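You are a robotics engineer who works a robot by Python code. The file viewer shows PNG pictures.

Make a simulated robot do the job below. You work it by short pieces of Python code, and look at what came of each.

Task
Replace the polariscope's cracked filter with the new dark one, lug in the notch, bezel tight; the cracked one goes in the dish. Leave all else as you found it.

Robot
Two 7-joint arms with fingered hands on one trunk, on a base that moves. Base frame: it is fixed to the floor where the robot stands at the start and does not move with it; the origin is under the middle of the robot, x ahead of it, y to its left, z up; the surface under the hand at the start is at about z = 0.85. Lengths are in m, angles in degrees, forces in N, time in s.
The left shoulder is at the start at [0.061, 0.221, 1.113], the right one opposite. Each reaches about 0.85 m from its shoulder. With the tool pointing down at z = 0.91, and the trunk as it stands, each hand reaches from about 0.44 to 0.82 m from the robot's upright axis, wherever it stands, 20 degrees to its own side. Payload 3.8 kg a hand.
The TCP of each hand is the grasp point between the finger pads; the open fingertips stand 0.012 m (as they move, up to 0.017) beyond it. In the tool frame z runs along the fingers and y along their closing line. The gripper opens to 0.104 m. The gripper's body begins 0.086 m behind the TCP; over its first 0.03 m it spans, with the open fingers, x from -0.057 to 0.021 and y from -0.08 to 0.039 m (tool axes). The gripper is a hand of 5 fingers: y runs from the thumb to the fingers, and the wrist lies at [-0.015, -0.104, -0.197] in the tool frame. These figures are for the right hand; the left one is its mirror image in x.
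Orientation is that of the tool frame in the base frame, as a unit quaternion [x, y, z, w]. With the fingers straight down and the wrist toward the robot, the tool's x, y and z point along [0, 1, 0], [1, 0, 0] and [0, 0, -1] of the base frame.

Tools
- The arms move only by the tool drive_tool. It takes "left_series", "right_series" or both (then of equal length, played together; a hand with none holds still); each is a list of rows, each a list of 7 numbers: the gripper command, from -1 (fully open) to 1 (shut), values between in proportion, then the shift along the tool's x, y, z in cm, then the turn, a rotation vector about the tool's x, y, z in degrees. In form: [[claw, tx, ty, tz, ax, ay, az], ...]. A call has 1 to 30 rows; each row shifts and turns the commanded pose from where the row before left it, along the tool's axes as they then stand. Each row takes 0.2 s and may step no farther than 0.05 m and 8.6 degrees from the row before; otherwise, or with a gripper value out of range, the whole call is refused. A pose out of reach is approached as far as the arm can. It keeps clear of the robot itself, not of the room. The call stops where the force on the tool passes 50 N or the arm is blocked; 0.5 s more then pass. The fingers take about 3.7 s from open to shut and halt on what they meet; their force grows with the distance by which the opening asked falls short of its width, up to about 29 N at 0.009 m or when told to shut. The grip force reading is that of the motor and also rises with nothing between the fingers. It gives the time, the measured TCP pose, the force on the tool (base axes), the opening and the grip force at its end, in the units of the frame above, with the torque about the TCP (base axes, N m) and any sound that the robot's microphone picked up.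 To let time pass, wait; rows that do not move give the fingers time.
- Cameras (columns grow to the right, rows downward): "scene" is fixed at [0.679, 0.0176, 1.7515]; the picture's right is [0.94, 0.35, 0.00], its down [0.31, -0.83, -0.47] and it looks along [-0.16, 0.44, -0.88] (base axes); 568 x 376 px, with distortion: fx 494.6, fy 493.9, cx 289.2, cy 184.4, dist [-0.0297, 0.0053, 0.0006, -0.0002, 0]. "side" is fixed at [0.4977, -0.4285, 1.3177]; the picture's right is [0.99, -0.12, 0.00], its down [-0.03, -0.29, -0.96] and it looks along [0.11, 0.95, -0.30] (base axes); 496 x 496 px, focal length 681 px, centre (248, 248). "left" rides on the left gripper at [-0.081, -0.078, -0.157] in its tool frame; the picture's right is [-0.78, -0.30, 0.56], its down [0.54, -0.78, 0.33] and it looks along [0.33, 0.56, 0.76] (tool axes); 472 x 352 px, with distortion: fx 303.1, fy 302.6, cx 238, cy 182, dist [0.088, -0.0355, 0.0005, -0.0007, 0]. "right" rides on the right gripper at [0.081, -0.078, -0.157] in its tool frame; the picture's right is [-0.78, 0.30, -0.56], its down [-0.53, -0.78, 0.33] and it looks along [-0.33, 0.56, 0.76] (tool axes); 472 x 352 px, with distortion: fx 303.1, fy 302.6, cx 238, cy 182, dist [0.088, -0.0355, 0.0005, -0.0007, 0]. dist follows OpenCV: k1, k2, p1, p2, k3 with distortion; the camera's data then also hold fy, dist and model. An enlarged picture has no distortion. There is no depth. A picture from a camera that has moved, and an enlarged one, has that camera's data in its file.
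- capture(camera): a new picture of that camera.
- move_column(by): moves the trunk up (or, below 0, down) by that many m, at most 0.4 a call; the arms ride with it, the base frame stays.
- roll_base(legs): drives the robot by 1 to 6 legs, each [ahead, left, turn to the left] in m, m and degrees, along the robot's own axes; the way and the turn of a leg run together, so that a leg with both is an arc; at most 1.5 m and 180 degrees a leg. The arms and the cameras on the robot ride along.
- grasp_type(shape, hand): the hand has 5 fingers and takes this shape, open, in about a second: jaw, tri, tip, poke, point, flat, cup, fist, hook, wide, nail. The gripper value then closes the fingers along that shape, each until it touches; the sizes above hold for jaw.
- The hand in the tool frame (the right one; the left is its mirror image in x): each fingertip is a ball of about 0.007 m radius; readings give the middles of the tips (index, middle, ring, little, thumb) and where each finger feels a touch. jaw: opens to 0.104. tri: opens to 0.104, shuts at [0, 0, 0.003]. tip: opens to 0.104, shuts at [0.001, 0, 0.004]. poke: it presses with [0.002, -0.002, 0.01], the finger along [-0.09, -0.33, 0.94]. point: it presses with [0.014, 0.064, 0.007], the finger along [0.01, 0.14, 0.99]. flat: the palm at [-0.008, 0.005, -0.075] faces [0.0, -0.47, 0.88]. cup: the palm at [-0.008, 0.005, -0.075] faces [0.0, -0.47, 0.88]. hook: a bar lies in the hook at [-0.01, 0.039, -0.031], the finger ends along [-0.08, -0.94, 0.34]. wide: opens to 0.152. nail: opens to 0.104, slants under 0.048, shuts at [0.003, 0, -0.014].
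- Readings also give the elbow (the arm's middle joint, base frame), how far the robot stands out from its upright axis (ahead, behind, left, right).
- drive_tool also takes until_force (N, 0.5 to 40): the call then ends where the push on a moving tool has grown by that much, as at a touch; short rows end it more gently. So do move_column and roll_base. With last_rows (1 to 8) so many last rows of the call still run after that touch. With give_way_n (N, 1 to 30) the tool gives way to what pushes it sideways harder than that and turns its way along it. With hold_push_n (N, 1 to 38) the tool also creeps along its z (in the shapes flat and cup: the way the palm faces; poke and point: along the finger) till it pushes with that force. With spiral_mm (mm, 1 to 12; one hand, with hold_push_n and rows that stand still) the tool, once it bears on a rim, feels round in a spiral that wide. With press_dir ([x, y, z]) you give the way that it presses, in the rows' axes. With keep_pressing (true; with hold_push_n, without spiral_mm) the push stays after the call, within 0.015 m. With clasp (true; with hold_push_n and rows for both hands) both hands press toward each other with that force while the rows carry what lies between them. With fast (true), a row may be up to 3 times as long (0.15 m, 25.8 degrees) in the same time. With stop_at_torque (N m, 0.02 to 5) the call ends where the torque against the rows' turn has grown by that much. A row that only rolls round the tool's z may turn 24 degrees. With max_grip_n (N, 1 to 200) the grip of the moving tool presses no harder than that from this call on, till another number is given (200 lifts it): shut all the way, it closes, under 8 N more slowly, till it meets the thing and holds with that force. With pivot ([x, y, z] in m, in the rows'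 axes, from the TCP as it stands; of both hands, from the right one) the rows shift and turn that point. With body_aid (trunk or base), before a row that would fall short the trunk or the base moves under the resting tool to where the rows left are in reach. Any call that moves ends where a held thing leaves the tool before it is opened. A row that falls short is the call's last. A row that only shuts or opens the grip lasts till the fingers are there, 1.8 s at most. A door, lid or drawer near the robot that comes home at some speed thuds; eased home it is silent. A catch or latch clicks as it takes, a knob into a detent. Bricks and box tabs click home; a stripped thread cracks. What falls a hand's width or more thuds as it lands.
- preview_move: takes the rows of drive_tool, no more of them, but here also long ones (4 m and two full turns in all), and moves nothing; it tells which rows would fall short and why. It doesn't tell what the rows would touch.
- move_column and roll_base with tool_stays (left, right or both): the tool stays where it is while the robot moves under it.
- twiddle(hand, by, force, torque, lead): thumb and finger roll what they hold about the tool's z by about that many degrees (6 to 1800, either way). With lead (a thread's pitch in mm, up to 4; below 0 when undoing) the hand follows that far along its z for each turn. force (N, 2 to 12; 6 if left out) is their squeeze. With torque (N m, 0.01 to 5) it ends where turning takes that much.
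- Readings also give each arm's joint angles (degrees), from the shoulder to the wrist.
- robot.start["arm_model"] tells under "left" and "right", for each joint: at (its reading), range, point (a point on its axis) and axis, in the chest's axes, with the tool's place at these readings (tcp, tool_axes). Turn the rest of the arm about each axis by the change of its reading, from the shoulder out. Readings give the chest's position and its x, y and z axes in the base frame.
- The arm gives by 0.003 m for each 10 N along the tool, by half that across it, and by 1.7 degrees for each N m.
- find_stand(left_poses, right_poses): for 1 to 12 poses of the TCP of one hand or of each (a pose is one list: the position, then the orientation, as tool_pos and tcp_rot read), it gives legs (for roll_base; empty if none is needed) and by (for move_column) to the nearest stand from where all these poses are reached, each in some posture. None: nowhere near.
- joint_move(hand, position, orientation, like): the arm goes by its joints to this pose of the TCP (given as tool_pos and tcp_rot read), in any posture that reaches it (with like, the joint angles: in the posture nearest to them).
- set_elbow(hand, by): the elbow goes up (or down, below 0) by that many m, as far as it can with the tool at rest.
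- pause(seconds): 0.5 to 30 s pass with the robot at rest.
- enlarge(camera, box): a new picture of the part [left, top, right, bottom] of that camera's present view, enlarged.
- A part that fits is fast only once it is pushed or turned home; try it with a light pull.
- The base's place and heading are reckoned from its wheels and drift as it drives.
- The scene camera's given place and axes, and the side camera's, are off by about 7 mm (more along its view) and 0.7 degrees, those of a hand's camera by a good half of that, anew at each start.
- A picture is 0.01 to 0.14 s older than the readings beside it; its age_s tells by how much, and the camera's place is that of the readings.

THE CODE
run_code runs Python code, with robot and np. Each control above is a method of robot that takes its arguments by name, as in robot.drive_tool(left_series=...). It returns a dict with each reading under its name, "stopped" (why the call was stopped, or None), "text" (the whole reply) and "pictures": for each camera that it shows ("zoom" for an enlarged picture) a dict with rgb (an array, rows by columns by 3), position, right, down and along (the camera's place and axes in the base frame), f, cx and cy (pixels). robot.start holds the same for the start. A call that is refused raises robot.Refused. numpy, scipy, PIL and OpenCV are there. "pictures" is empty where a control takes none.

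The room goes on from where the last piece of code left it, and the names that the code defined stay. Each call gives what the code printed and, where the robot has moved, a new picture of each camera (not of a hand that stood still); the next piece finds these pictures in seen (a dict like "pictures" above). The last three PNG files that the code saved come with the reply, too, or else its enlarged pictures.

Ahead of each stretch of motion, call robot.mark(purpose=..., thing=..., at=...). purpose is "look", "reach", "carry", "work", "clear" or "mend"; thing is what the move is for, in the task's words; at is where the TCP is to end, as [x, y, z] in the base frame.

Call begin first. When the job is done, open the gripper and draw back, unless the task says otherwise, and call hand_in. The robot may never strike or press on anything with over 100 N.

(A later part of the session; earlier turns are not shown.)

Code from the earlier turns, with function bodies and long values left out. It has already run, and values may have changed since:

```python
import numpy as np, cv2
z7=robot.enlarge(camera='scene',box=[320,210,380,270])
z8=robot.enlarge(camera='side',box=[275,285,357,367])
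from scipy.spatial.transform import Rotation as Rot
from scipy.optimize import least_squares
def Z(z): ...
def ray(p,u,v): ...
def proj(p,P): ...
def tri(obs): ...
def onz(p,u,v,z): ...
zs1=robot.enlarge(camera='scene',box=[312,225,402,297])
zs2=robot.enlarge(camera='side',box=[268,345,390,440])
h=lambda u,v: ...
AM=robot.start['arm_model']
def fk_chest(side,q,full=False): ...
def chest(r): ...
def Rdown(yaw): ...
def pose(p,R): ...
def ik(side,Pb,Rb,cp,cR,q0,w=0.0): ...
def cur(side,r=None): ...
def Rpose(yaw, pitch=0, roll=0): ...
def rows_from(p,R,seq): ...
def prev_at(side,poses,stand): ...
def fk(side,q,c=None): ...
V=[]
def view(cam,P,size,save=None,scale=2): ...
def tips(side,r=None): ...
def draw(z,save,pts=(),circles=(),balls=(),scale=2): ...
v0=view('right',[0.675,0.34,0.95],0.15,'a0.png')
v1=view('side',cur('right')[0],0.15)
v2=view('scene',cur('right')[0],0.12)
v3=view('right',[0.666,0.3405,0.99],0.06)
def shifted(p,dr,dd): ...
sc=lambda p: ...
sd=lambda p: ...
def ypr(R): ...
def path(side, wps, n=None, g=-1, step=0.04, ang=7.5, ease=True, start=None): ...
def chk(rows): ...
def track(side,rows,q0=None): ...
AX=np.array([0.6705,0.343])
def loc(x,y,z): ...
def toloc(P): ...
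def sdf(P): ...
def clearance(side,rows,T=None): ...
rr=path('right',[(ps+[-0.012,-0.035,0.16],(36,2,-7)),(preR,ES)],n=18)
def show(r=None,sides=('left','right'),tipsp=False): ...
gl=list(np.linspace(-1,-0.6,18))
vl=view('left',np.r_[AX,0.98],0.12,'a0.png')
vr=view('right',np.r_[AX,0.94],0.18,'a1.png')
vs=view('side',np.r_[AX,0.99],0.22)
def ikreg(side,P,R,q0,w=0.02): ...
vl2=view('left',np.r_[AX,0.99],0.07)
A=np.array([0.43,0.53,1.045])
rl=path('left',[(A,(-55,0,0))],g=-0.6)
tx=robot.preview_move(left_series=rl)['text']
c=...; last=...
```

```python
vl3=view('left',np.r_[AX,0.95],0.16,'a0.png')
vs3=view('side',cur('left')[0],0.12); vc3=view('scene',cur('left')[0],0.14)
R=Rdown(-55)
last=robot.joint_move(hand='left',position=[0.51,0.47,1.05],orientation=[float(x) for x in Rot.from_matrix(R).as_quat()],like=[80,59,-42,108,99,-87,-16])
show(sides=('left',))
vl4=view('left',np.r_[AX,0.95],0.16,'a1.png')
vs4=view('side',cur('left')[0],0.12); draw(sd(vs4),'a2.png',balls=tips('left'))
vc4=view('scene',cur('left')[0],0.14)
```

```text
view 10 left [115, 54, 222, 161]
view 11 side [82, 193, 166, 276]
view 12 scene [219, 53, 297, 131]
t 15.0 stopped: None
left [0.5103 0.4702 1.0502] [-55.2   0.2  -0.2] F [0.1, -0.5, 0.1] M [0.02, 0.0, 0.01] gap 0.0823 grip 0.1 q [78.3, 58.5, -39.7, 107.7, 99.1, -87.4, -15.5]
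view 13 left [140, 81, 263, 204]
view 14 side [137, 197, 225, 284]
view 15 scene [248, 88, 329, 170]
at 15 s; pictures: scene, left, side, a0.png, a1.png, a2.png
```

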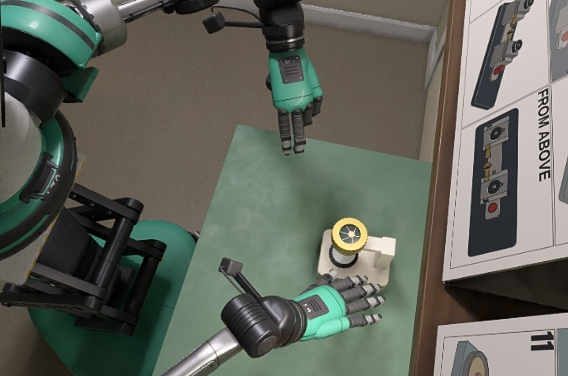

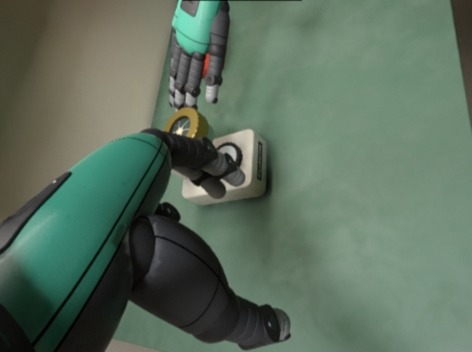

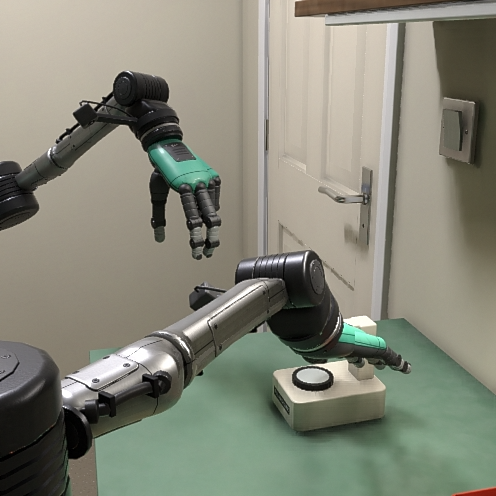

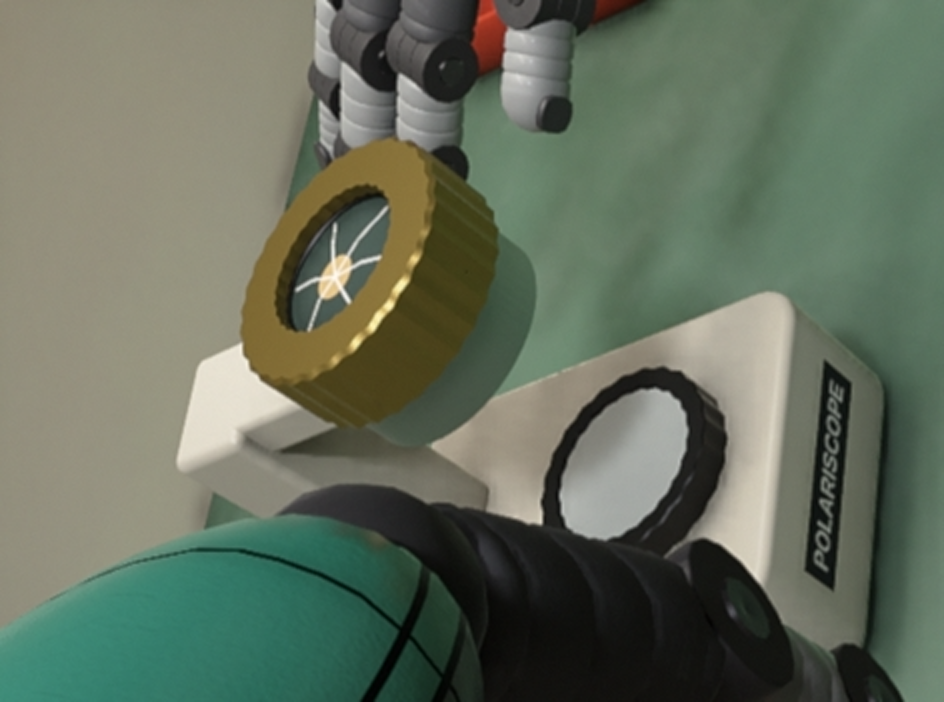

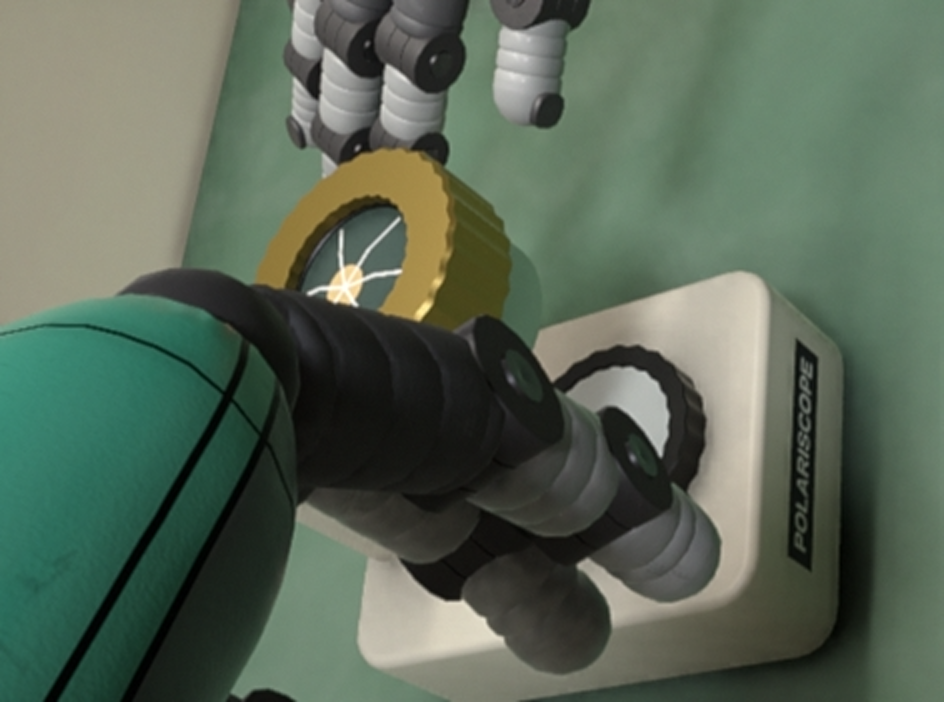

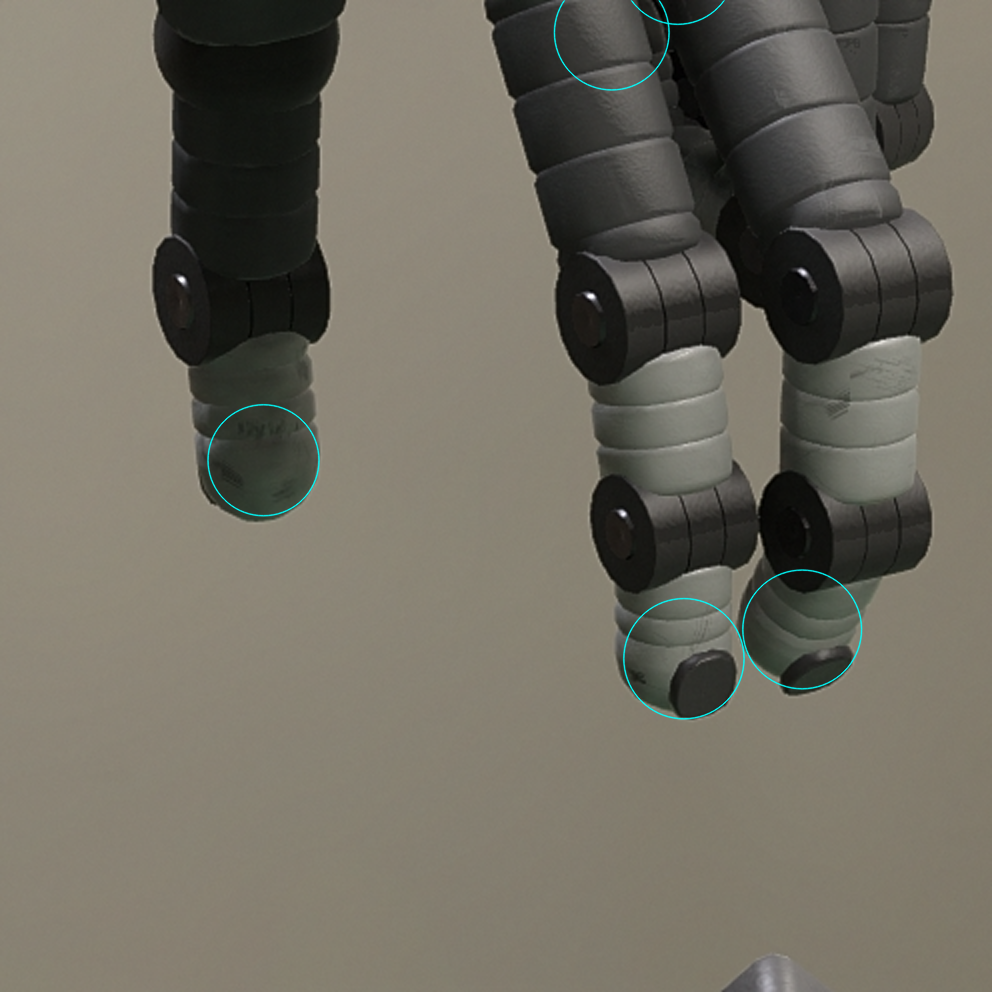

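```python
def tag(z,cam):
    z=dict(Z(z)); z['cam']=cam; return z
Zs1,Zs2,Z8,Z7=tag(zs1,'scene'),tag(zs2,'side'),tag(z8,'side'),tag(z7,'scene')
OBS=[]
def add(v,d,two=True,sig=1.0):
    for k,uv in d.items(): OBS.append((v,k,np.array(h(*uv) if two else uv),sig))
add(Zs1,dict(c0=(509.5,96),tA=(459,13),tB=(551,33),tC=(589,118),tD=(521,190),tE=(414,157)))
add(v0,dict(c0=(517,302),tA=(439,314),tB=(473,250),tC=(548,250),tD=(592,322),tE=(549,392),L3=(138,549),L4=(130,558),L1=(382,651),L2=(373,658)))
add(vl,dict(c0=(438,364),tC=(374,377),tD=(409,286),tE=(498,270),tB=(419,439),L1=(862,302),L2=(877,316),L3=(931,572)))
add(vl3,dict(c0=(335,276),tC=(296,291),tD=(335,222),L1=(826,361),L2=(852,378),L3=(805,574),L4=(833,591)))
add(vl4,dict(c0=(345,287),tD=(342,229),tE=(401,218),L1=(797,340),L2=(818,356),L3=(788,555),L4=(811,571)))
add(Z8,dict(c0=(251.5,164),tB=(254,141),tC=(311,160.5),tA=(191,147)),two=False)
add(Zs2,dict(L1=(175,615),L2=(174,686),L3=(49,437),L4=(48,503)))
add(vr,dict(L1=(171,370),L2=(147,390),L3=(90,87),L4=(67,119)))
KOBS=[]
def addk(v,side,i,uv,sig=0.001): KOBS.append((v,tips(side,v['state'])[i],np.array(h(*uv)),sig))
addk(vs4,'left',4,(259,460));addk(vs4,'left',0,(679,660));addk(vs4,'left',1,(799,630));addk(v1,'right',4,(109,545));addk(vs,'left',4,(230,140))
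addk(vs,'right',0,(747,793));addk(vs,'right',1,(865,802))
addk(v2,'right',4,(178,280),0.0015);addk(v2,'right',3,(858,622),0.0015);addk(V[5],'right',4,(764,252),0.0015)
addk(vl,'right',4,(558,72));addk(vl3,'right',4,(537,97));addk(vl4,'right',4,(528,92));addk(vl4,'left',0,(662,544));addk(vl4,'left',1,(557,620))
CAMS=['scene','side','left','right']; CAL={k:np.zeros(6) for k in CAMS}
def cal(v,x=None,e=None):
    x=CAL[v['cam']] if x is None else x
    M=np.array([v['right'],v['down'],v['along']]).T
    q=dict(v); q['position']=np.array(v['position'])+M@x[:3]+(0 if e is None else e); M2=M@Rot.from_rotvec(x[3:]).as_matrix()
    q['right'],q['down'],q['along']=M2.T; return q
def BA():
    names=sorted(set(o[1] for o in OBS)); X0=[]
    for n in names: X0.append(tri([(cal(o[0]),*o[2]) for o in OBS if o[1]==n])[0])
    hv=sorted(set((o[0]['cam'],tuple(o[0]['position'])) for o in OBS+KOBS if o[0]['cam'] in('left','right')))
    def un(x):
        C={k:x[6*i:6*i+6] for i,k in enumerate(CAMS)}; P=dict(zip(names,x[24:24+3*len(names)].reshape(-1,3))); E=dict(zip(hv,x[24+3*len(names):].reshape(-1,3))); return C,P,E
    def f(x):
        C,P,E=un(x); r=[]; cache={}
        def cv(v):
            if id(v) not in cache: cache[id(v)]=cal(v,C[v['cam']],E.get((v['cam'],tuple(v['position']))))
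            return cache[id(v)]
        for v,k,uv,s in OBS: r+=list((proj(cv(v),P[k])[0]-uv)/s)
        for v,X,uv,s in KOBS:
            q=cv(v); d=(X-q['position'])@q['along']; r+=list((proj(q,X)[0]-uv)*d/q['f']/s)
        for k in CAMS:
            s=1 if k in('scene','side') else 0.55
            r+=list(C[k][:3]/(np.array([0.004,0.004,0.007])*s))+list(C[k][3:]/(np.radians(0.45)*s))
        for k in hv: r+=list(E[k]/0.0005)
        return np.array(r)
    x0=np.r_[np.concatenate([CAL[k] for k in CAMS]),np.ravel(X0),np.zeros(3*len(hv))]
    r=least_squares(f,x0,x_scale=0.001); C,P,E=un(r.x); CAL.update(C)
    cov=np.linalg.inv(r.jac.T@r.jac); sdv=np.sqrt(np.diag(cov))
    print('cost',r.cost,len(r.fun),'max',np.abs(r.fun).max())
    for k in CAMS: print(k,(C[k][:3]*1000).round(1),np.degrees(C[k][3:]).round(2))
    for i,n in enumerate(names): print(n,P[n],(sdv[24+3*i:27+3*i]*1000).round(1))
    print([(k[0],(E[k]*1000).round(1)) for k in hv])
    return P
PTS=BA()
def brass_top(v,z):
    im=v['rgb'].astype(float); hsv=cv2.cvtColor(v['rgb'],cv2.COLOR_RGB2HSV)
    m=((hsv[...,0]>15)&(hsv[...,0]<32)&(hsv[...,1]>90)&(hsv[...,2]>155)).astype(np.uint8)
    cs,hi=cv2.findContours(m,cv2.RETR_CCOMP,cv2.CHAIN_APPROX_NONE); cs=sorted(cs,key=len)[-2:]
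    out=[]
    for c_ in cs:
        P=np.array([onz(cal(v),u,w,z) for u,w in c_[:,0,:]])[:,:2]; out.append(circ(P))
    return out
def circ(P):
    c0=P.mean(0); r=least_squares(lambda x:(np.linalg.norm(P-x[:2],axis=1)-x[2])*1000,np.r_[c0,0.02],loss='soft_l1',f_scale=0.5); return r.x
for z in (0.992,0.993,0.994,0.995):
    print(z,[brass_top(v,z) for v in (Z7,v3,vl2)])
```

```text
cost 26.898672558721916 169 max 1.9606516151534947
scene [0.6 3.5 6.1] [-0.14  0.57 -0.02]
side [-0.4 -0.4 -0.5] [0.1  0.14 0.1 ]
left [-2.5 -1.2 -1.6] [ 0.05 -0.11 -0.03]
right [-0.2 -2.3  1.8] [0.13 0.12 0.1 ]
L1 [0.6358 0.3074 0.8811] [0.5 0.5 0.6]
L2 [0.6359 0.3067 0.8701] [0.5 0.5 0.6]
L3 [0.6256 0.3655 0.881 ] [0.5 0.6 0.6]
L4 [0.6256 0.3654 0.8696] [0.5 0.6 0.6]
c0 [0.6752 0.3454 0.9906] [0.4 0.4 0.4]
tA [0.6643 0.356  0.9906] [0.4 0.5 0.5]
tB [0.6785 0.358  0.9905] [0.4 0.5 0.4]
tC [0.6881 0.3463 0.9904] [0.4 0.5 0.4]
tD [0.6816 0.3308 0.9906] [0.4 0.5 0.5]
tE [0.6643 0.3303 0.9903] [0.4 0.5 0.6]
[('left', array([-0. , -0.3,  0. ])), ('left', array([0. , 0.1, 0. ])), ('left', array([0.1, 0.2, 0.1])), ('right', array([ 0.2, -0.3,  0. ])), ('right', array([-0.3,  0.2, -0.1]))]
0.992 [[array([0.6726, 0.3443, 0.018 ]), array([0.6726, 0.3445, 0.0285])], [array([0.6736, 0.3436, 0.0177]), array([0.6736, 0.3436, 0.0287])], [array([0.6738, 0.3427, 0.018 ]), array([0.6737, 0.3423, 0.0286])]]
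0.993 [[array([0.6726, 0.3438, 0.0179]), array([0.6726, 0.3441, 0.0285])], [array([0.6731, 0.3437, 0.0177]), array([0.6731, 0.3437, 0.0286])], [array([0.6732, 0.343 , 0.018 ]), array([0.6731, 0.3427, 0.0285])]]
0.994 [[array([0.6726, 0.3434, 0.0179]), array([0.6726, 0.3436, 0.0284])], [array([0.6727, 0.3439, 0.0176]), array([0.6726, 0.3439, 0.0285])], [array([0.6726, 0.3434, 0.0179]), array([0.6725, 0.343 , 0.0283])]]
0.995 [[array([0.6726, 0.343 , 0.0179]), array([0.6726, 0.3432, 0.0284])], [array([0.6722, 0.3441, 0.0176]), array([0.6722, 0.3441, 0.0284])], [array([0.672 , 0.3437, 0.0178]), array([0.6719, 0.3434, 0.0282])]]
at 15 s; pictures: none, as the robot has not moved
```

```python
AX=np.array([0.6726,0.3436])
print('stage',tri([(cal(Zs1),*h(430,297)),(cal(Zs2),*h(366,358))]))
print('colfoot',toloc(tri([(cal(Zs1),*h(742,447)),(cal(Zs2),*h(728,398)),(cal(vr),*h(543,299))])[0]))
print('edge',toloc([onz(cal(Zs1),*h(u,v),0.894) for u,v in [(215,527),(820,636)]]),toloc([onz(cal(vr),*h(u,v),0.894) for u,v in [(280,413),(570,415)]]))
FLAT=np.array(last['right_fingertips'])
ES=(52,2,-10); Rs=Rpose(*ES); ps=loc(0.061,-0.033,0.901)-Rs@FLAT[1]; print(ps,toloc(ps+FLAT@Rs.T))
GB=np.r_[AX,0.991]
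n=16
rr=path('right',[(ps+[0.001,-0.006,0.016],ES),(ps+[0,0,0.005],ES)],n=n)
rl=path('left',[(GB+[-0.035,0.028,0.05],(-78,0,0)),(GB+[0,0,0.025],(-85,0,0)),(GB,(-85,0,0))],n=n,g=-0.6,step=0.02)
print(chk(rr),chk(rl)); print(clearance('right',rr)); print(clearance('left',rl))
ys=(-60,-30,0,30,60,75,90,100)
exl=rows_from(GB,Rpose(-85),[(-0.5,GB,Rdown(y)) for y in ys])
exr=rows_from(ps+[0,0,0.005],Rs,[(-1,ps,Rs) for y in ys])
print(robot.preview_move(right_series=rr+exr,left_series=rl+exl)['text'])
```

```text
stage (array([0.6725, 0.3422, 0.9045]), [0.3, 0.3])
colfoot [[ 0.0561 -0.0159  0.8966]]
edge [[-0.0304 -0.0452  0.894 ]
 [ 0.0731 -0.0457  0.894 ]] [[-0.0303 -0.0447  0.894 ]
 [ 0.0563 -0.0461  0.894 ]]
[0.6678 0.2432 0.8764] [[ 0.0377 -0.0222  0.9016]
 [ 0.061  -0.033   0.901 ]
 [ 0.0686 -0.0539  0.9093]
 [ 0.0633 -0.0861  0.9208]
 [-0.0133 -0.0251  0.9173]]
(16, np.float64(0.4), np.float64(0.18)) (16, np.float64(1.98), np.float64(2.89))
[[24. 22. 19. 16. 14. 11. 10.  9. 10. 11. 13. 16. 16. 17. 17. 18.]
 [46. 44. 42. 39. 36. 33. 30. 26. 23. 20. 17. 15. 12. 10.  9.  8.]
 [38. 36. 34. 31. 29. 26. 24. 22. 20. 18. 17. 15. 13. 12. 10. 10.]
 [37. 36. 34. 32. 31. 29. 27. 25. 24. 24. 24. 25. 26. 28. 29. 31.]
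 [43. 42. 40. 38. 35. 33. 30. 27. 24. 21. 18. 15. 12. 10.  7.  6.]]
[[120. 109.  96.  84.  71.  59.  48.  41.  38.  36.  33.  27.  22.  17.  11.   9.]
 [177. 169. 161. 153. 145. 139. 134. 130. 127. 125. 122. 115. 108.  99.  88.  77.]
 [190. 180. 169. 157. 145. 133. 123. 113. 105.  96.  88.  78.  71.  66.  61.  57.]
 [149. 138. 127. 115. 103.  91.  81.  73.  67.  62.  58.  54.  51.  45.  37.  31.]
 [167. 161. 156. 151. 147. 144. 142. 140. 139. 137. 134. 127. 117. 108.  97.  86.]]
every row is in reach
left fingertips at the last pose, as now bent (base frame): [[0.673, 0.394, 0.986], [0.655, 0.391, 0.986], [0.649, 0.332, 1.045], [0.639, 0.33, 1.052], [0.681, 0.296, 0.987]]
right fingertips at the last pose, as now bent (base frame): [[0.714, 0.328, 0.904], [0.739, 0.322, 0.902], [0.75, 0.303, 0.911], [0.751, 0.27, 0.923], [0.665, 0.316, 0.919]]
at 15 s; pictures: scene, side
```

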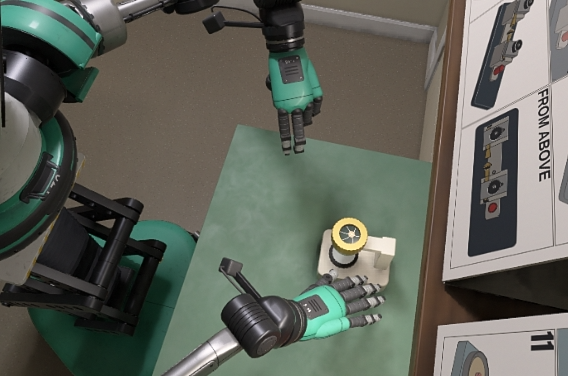

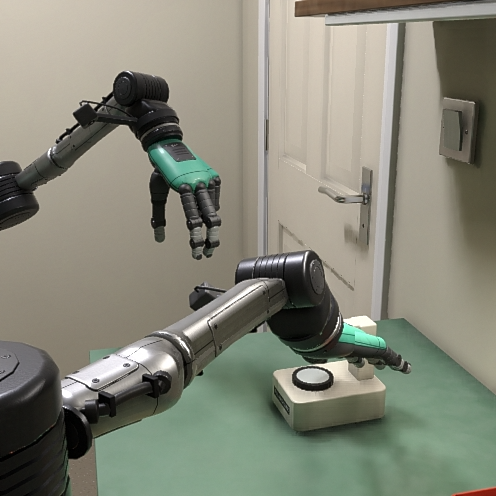

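```python
def go(left=None,right=None,force=False,tipsp=False,**kw):
    a={}
    if left is not None: a['left_series']=left
    if right is not None: a['right_series']=right
    global last
    tx=robot.preview_move(**a)['text']
    if not tx.startswith('every') and not force:
        print('NOT RUN:',tx); raise RuntimeError('preview')
    last=robot.drive_tool(**a,**kw); show(sides=[k[:-7] for k in a],tipsp=tipsp); return last
ES=(52,-2,-11); Rs=Rpose(*ES); ps=loc(0.062,-0.035,0.901)-Rs@FLAT[1]; print(ps,toloc(ps+FLAT@Rs.T))
rr=path('right',[(ps+[0.001,-0.008,0.013],ES),(ps+[0,0,0.003],ES)],n=n)
print(clearance('right',rr).min(1))
robot.mark(purpose='reach',thing="bezel (left hand) and polariscope's base (right hand)",at=[float(x) for x in GB])
go(left=rl,right=rr,tipsp=True)
v=view('left',np.r_[AX,0.98],0.13); draw(cal(v),'a0.png',circles=[(np.r_[AX,0.994],0.029),(np.r_[AX,0.974],0.0295)],balls=tips('left')[[0,1,4]])
v=view('right',np.r_[AX,0.92],0.16,'a1.png')
v=view('scene',np.r_[AX,0.96],0.2,'a2.png')
```

```text
[0.6686 0.24   0.8837] [[ 0.0387 -0.0242  0.9019]
 [ 0.062  -0.035   0.901 ]
 [ 0.0699 -0.0554  0.9102]
 [ 0.0652 -0.0868  0.9238]
 [-0.0116 -0.026   0.9198]]
[12. 10. 12. 26.  4.]
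t 19.1 stopped: None
left [0.6729 0.3446 0.9916] [-84.7  -0.2  -0.1] F [0.1, 0.3, -0.7] M [0.04, 0.01, 0.04] gap 0.0823 grip 0.1 q [92.9, 12.6, -51.9, 46.0, 91.2, -92.7, -59.7]
  tips [[-0.0082, 0.0492, 0.0044], [0.0092, 0.0493, 0.0044], [0.0251, -0.0068, -0.0555], [0.0363, -0.008, -0.0618], [-0.0006, -0.0478, 0.0028]]
right [0.6695 0.2392 0.8877] [ 52.1  -1.9 -11.2] F [-0.2, -0.3, 0.0] M [-0.02, -0.01, -0.01] gap 0.0 grip 0.1 q [103.0, 34.5, -97.4, 90.6, -107.2, 51.9, -165.5]
  tips [[0.0123, 0.096, -0.0243], [-0.0108, 0.1061, -0.0193], [-0.0326, 0.098, -0.0242], [-0.0548, 0.073, -0.0328], [0.0408, 0.0568, -0.0467]]
   left joints allow a turn about the tool's z of : [10.0, -180.0]
   right joints allow a turn about the tool's z of : [120.0, 0.0]
view 16 left [148, 140, 345, 338]
view 17 right [117, 0, 382, 191]
view 18 scene [293, 185, 410, 302]
at 19 s; pictures: scene, right, left, side, a0.png, a1.png, a2.png
```

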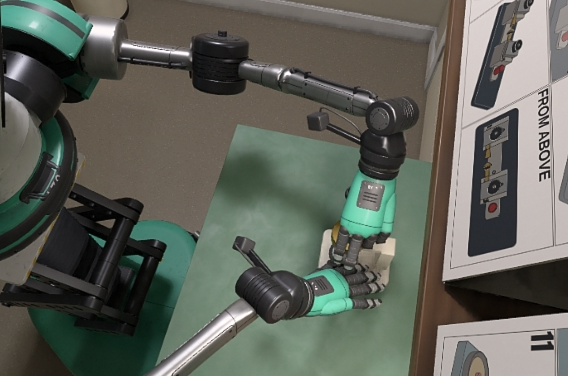

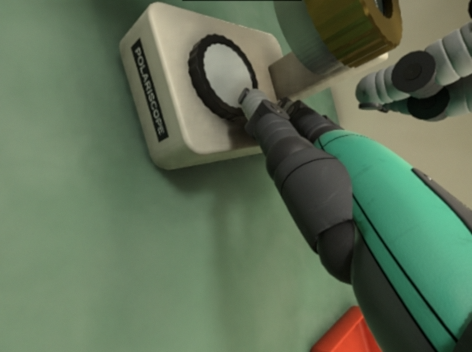

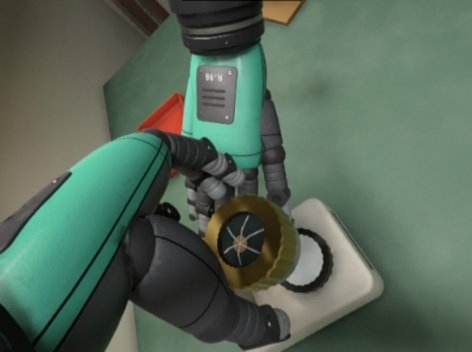

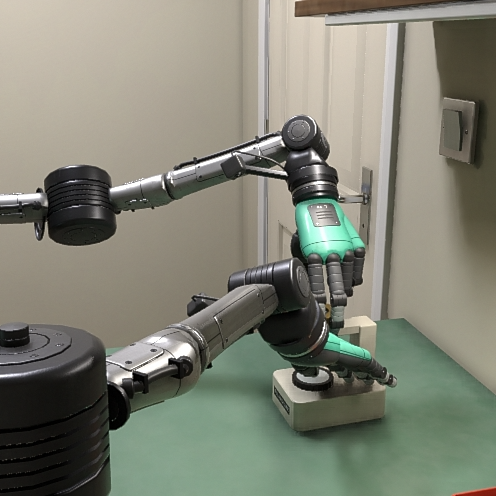

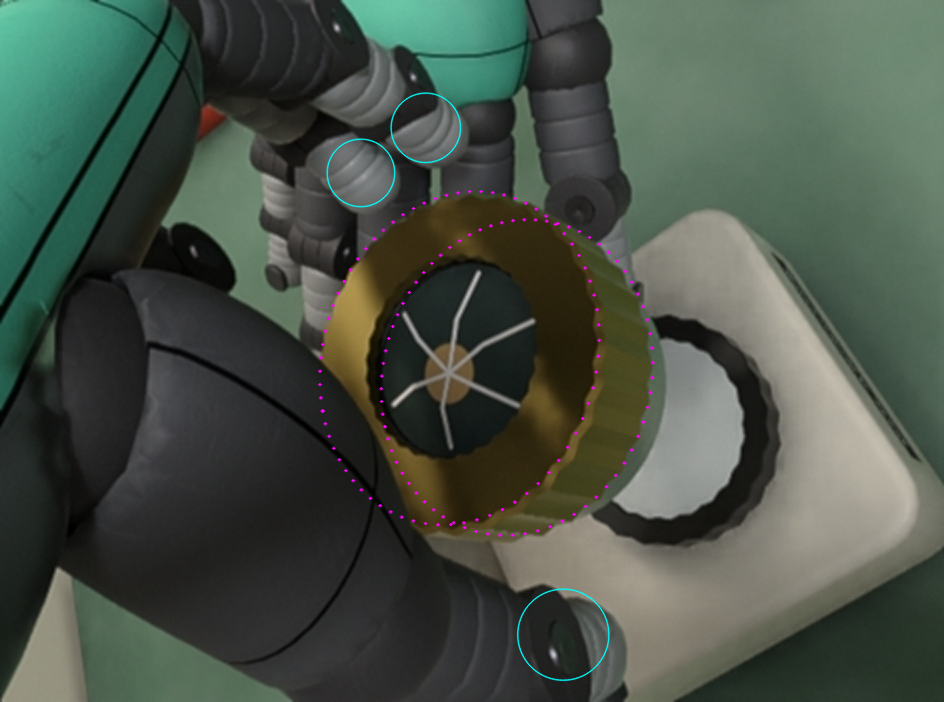

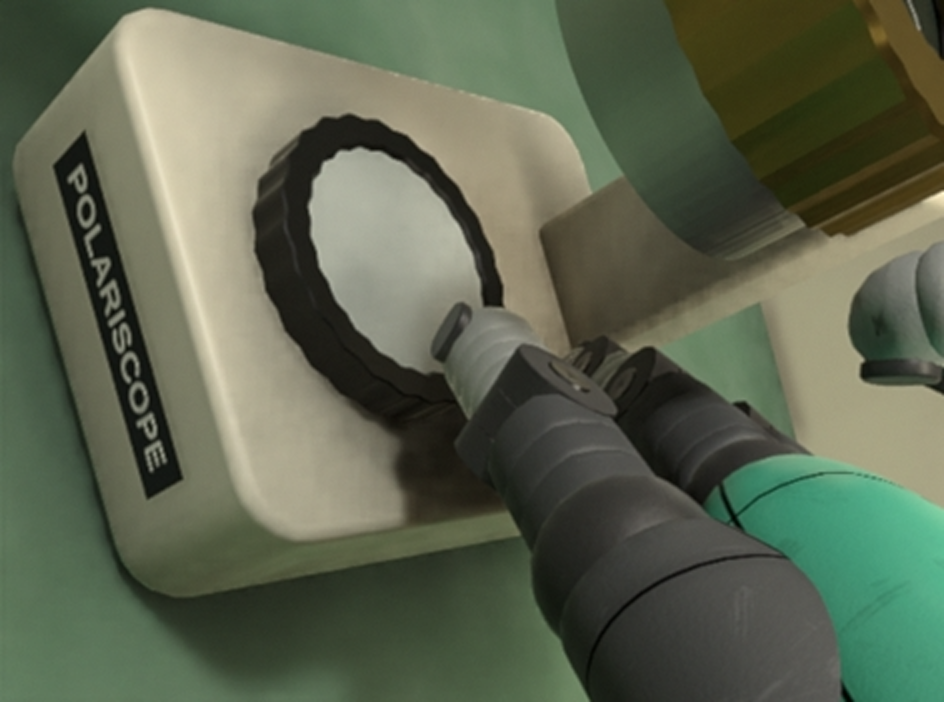

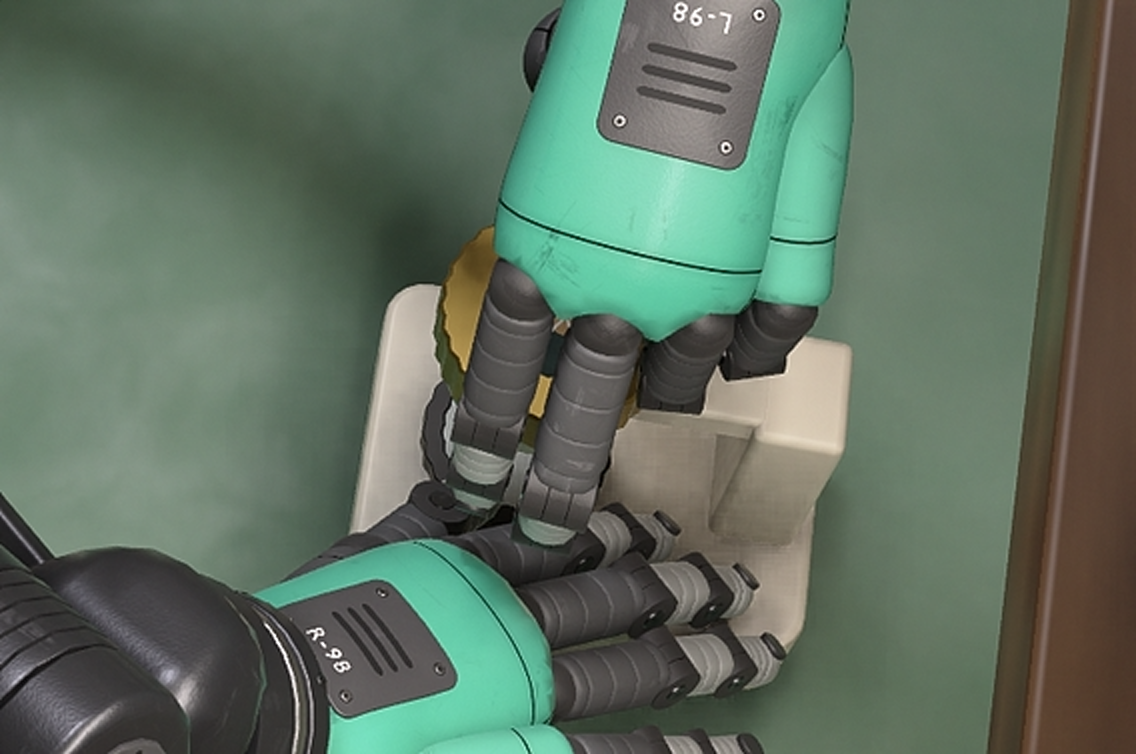

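```python
p,R=cur('right'); dn=R.T@np.array([0,0,-1.])
robot.mark(purpose='work',thing="polariscope's base, steadied",at=[float(x) for x in ps-[0,0,0.003]])
rows=[[-1,*map(float,dn*0.2),0,0,0]]*2+[[-1,0,0,0,0,0,0]]*5
last=robot.drive_tool(right_series=rows,hold_push_n=10,keep_pressing=True,press_dir=[float(x) for x in dn])
print(last['text']); print(toloc(tips('right')))
v=view('side',np.r_[AX,0.91],0.16,'a1.png')
```

```text
time: 21.0
left_tool_pos: [0.6701, 0.3447, 0.991]
left_tcp_rot: [0.999, 0.047, -0.001, -0.003]
left_contact_force: [0.1, 0.4, 0.2]
left_mean force: [-0.01, -0.15, -0.19]
left_moment: [-0.02, -0.03, 0.0]
left_finger_gap: 0.0823
left_finger_force: 0.0
left_shape: tri
left_fingertips: [[-0.0082, 0.0492, 0.0044], [0.0092, 0.0493, 0.0044], [0.0251, -0.0068, -0.0555], [0.0363, -0.008, -0.0618], [-0.0006, -0.0478, 0.0028]]
left_joint angles: [92.9, 12.6, -51.9, 46.0, 91.2, -92.7, -59.7]
left_elbow: [0.3719, 0.5243, 1.0936]
right_tool_pos: [0.6725, 0.2405, 0.8763]
right_tcp_rot: [0.323, 0.941, -0.031, 0.094]
right_contact_force: [-1.4, -0.7, 7.6]
right_mean force: [-1.0, -1.69, 7.35]
right_still pressing with: 10
right_moment: [0.75, -0.51, -0.03]
right_finger_gap: 0.0
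right_finger_force: 0.1
right_shape: flat
right_fingertips: [[0.0123, 0.0968, -0.0257], [-0.0107, 0.108, -0.0201], [-0.0326, 0.098, -0.0242], [-0.0548, 0.073, -0.0328], [0.0408, 0.0568, -0.0467]]
right_touch: [[0.0132, 0.0973, -0.0206], [-0.0097, 0.1088, -0.0161], -, -, -]
right_joint angles: [101.4, 35.2, -97.8, 91.2, -110.0, 49.0, -164.0]
right_elbow: [0.4138, -0.1029, 1.1121]
right joints allow a turn about the tool's z of: [130.0, 0.0]
trunk travel left (down, up): [-0.194, 0.262]
robot x, y, heading: [0.0559, 0.2194, 7.2]
stands out: [0.714, 0.378, 0.354, 0.436]
chest position: [0.0756, 0.2235, 1.1197]
chest axes: [[0.9766, 0.1195, -0.1791], [-0.1214, 0.9926, 0.0003], [0.1778, 0.0214, 0.9838]]
[[ 0.0423 -0.0239  0.8993]
 [ 0.0664 -0.034   0.8984]
 [ 0.0729 -0.056   0.9067]
 [ 0.0678 -0.0877  0.9194]
 [-0.0089 -0.027   0.9142]]
view 19 side [251, 307, 376, 432]
at 21 s; pictures: scene, right, side, a1.png
```

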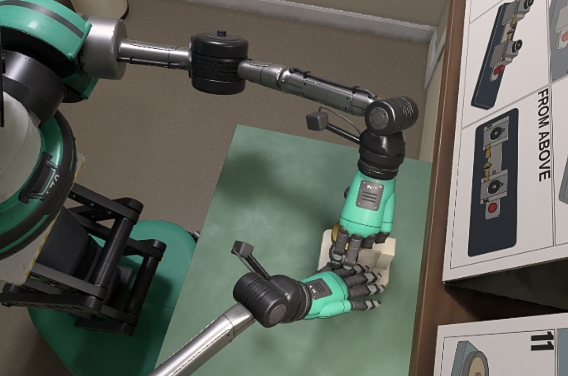

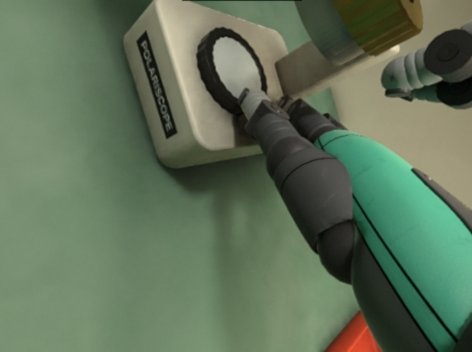

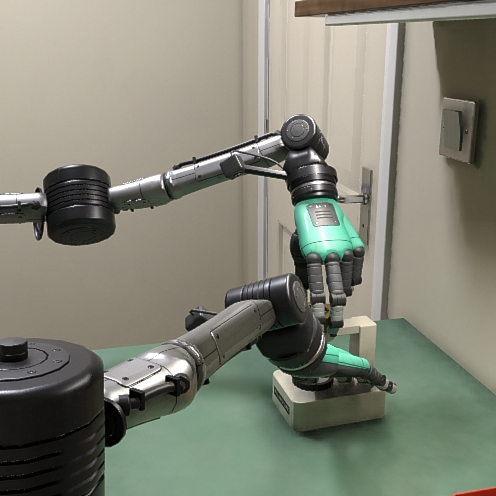

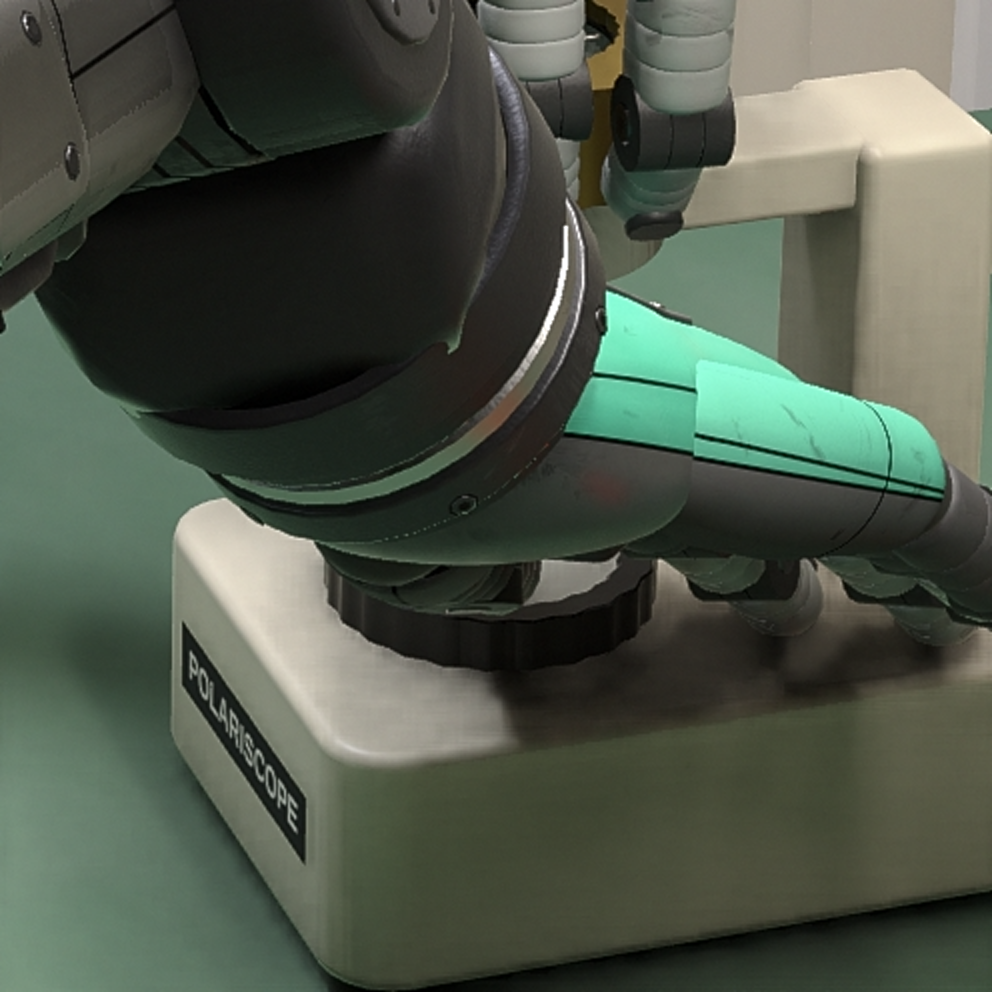

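```python
v=view('left',np.r_[AX,0.98],0.13); draw(cal(v),'a0.png',pts=[PTS[k] for k in ('c0','tB','tC','tD')],circles=[(np.r_[AX,0.994],0.029),(np.r_[AX,0.974],0.0295)],balls=tips('left')[[0,1,4]])
draw(cal(V[19]),'a1.png',pts=[PTS[k] for k in ('L1','L2','L3','L4')])
print(v['position'],V[16]['position'])
```

```text
view 20 left [149, 145, 347, 343]
[0.5834 0.4118 1.1497] [0.5837 0.4142 1.1486]
at 21 s; pictures: a0.png, a1.png
```

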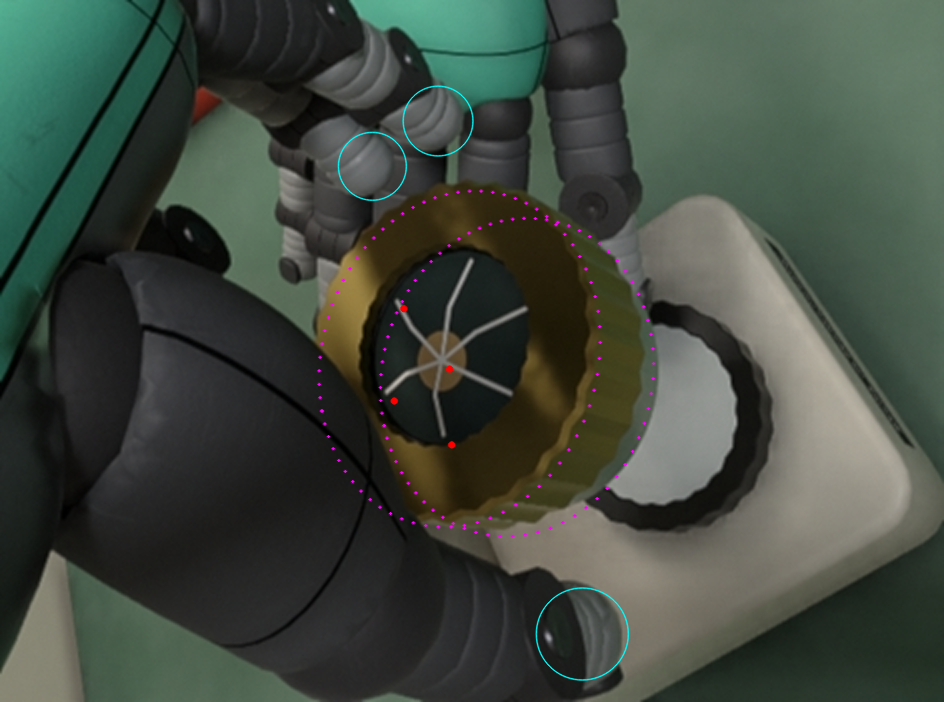

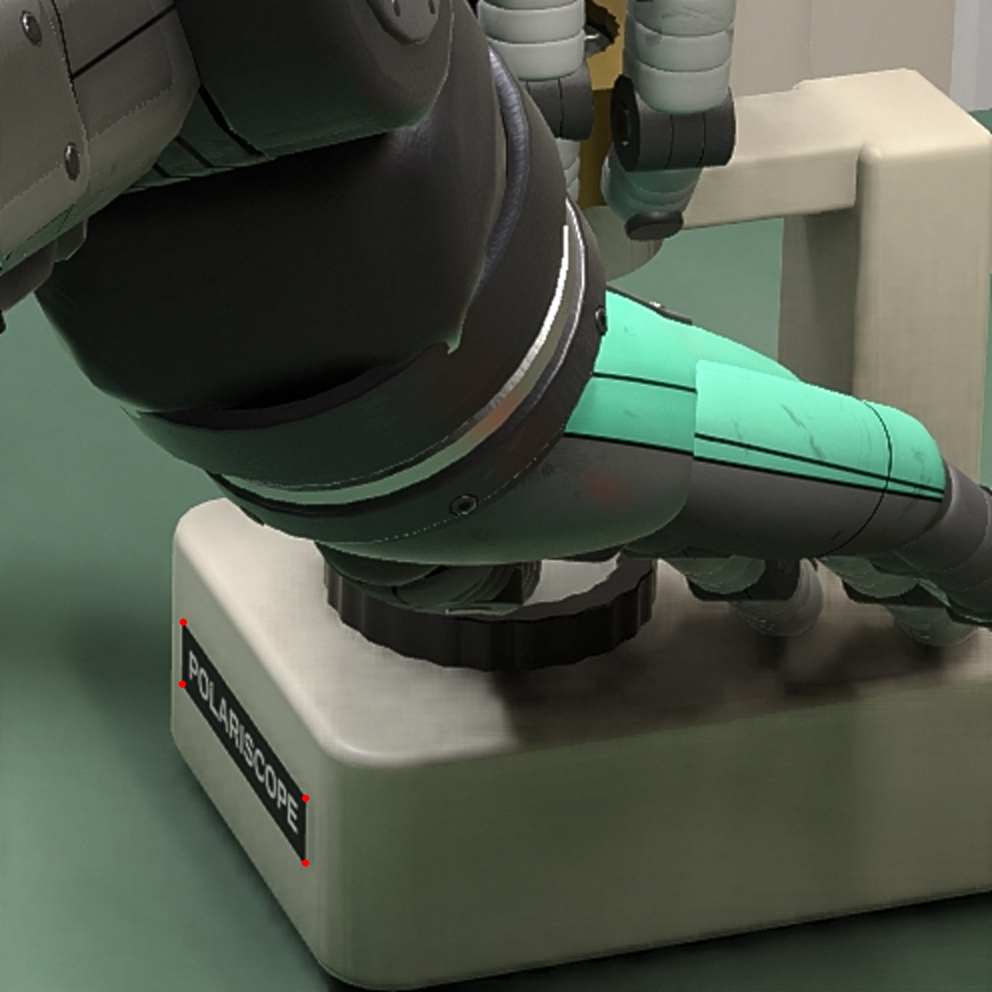

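```python
MOUNT={}
for s in ('left','right'):
    ps_=[];Ms=[]
    for v in V[:19]:
        if v['cam']==s:
            ps_.append(v['tR'].T@(v['position']-v['tp'])); Ms.append(v['tR'].T@np.array([v['right'],v['down'],v['along']]).T)
    print(s,np.array(ps_)); MOUNT[s]=(np.mean(ps_,0),Rot.from_matrix(np.array(Ms)).mean().as_matrix())
def intool(v):
    q=dict(v); q['position']=MOUNT[v['cam']][0]; q['right'],q['down'],q['along']=MOUNT[v['cam']][1].T; return cal(q)
Rl=Rdown(-85)
for zt_ in (-0.0006,0.0004,0.0014):
    for vv,uv in ((V[16],(449,373)),(V[20],(442,360))):
        c0t=onz(intool(vv),*h(*uv),zt_); print(zt_,c0t+Rl.T@(np.r_[AX,0.9906]-PTS['c0']))
```

```text
left [[-0.0834 -0.0784 -0.1567]
 [-0.0834 -0.0784 -0.1567]
 [-0.081  -0.0773 -0.1563]
 [-0.0815 -0.0777 -0.1568]
 [-0.0827 -0.0781 -0.1565]]
right [[ 0.0807 -0.0782 -0.1571]
 [ 0.0807 -0.0782 -0.1571]
 [ 0.0807 -0.0782 -0.1582]
 [ 0.0812 -0.0781 -0.1573]]
-0.0006 [-0.0004  0.0002 -0.0006]
-0.0006 [ 0.0002 -0.0003 -0.0006]
0.0004 [0.0001 0.0007 0.0004]
0.0004 [0.0008 0.0002 0.0004]
0.0014 [0.0007 0.0012 0.0014]
0.0014 [0.0013 0.0006 0.0014]
at 21 s; pictures: none, as the robot has not moved
```

```python
MOUNT['left']=(np.array([-0.081,-0.078,-0.157]),MOUNT['left'][1]); MOUNT['right']=(np.array([0.081,-0.078,-0.157]),MOUNT['right'][1])
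robot.mark(purpose='reach',thing="bezel",at=[float(x) for x in GB])
last=robot.drive_tool(left_series=[[-0.4,0.08,0.03,0,0,0,0],[0.2,0,0,0,0,0,0],[0.2,0,0,0,0,0,0],[0.2,0,0,0,0,0,0]],max_grip_n=22)
show(tipsp=True)
v=view('left',np.r_[AX,0.98],0.13,'a0.png'); v=view('right',np.r_[AX,0.97],0.13,'a1.png')
```

```text
t 24.1 stopped: None
left [0.6735 0.3443 0.9912] [-84.7  -0.2  -0.1] F [-0.4, -0.1, 1.1] M [0.0, -0.01, 0.01] gap 0.0488 grip 21.6 q [93.1, 12.2, -51.9, 45.2, 91.1, -92.6, -60.1]
  tips [[-0.0089, 0.0339, 0.0042], [0.0087, 0.0341, 0.0034], [0.0251, -0.0047, -0.0662], [0.0367, -0.0057, -0.0707], [-0.0006, -0.0325, 0.0024]]
right [0.6716 0.2413 0.8773] [ 51.9   0.3 -11.2] F [0.6, -0.6, 10.0] M [0.83, -0.57, -0.07] gap 0.0 grip 0.2 q [101.4, 35.2, -97.7, 91.3, -110.2, 48.9, -163.6]
  tips [[0.0123, 0.0973, -0.0249], [-0.0108, 0.1053, -0.0196], [-0.0326, 0.098, -0.0242], [-0.0548, 0.073, -0.0328], [0.0408, 0.0568, -0.0467]]
   left_mean force : [0.12, -0.56, 0.17]
   left_touch : [[-0.0075, 0.0304, 0.0037], [0.0083, 0.03, 0.0045], None, None, [-0.0003, -0.0288, 0.0035]]
   right_mean force : [0.74, -0.23, 9.75]
   right_still pressing with : 10
   right_touch : [[0.0136, 0.0953, -0.02], [-0.0102, 0.1061, -0.0149], None, None, None]
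   left joints allow a turn about the tool's z of : [10.0, -180.0]
view 21 left [149, 141, 347, 339]
view 22 right [203, 0, 472, 132]
at 24 s; pictures: scene, left, side, a0.png, a1.png
```

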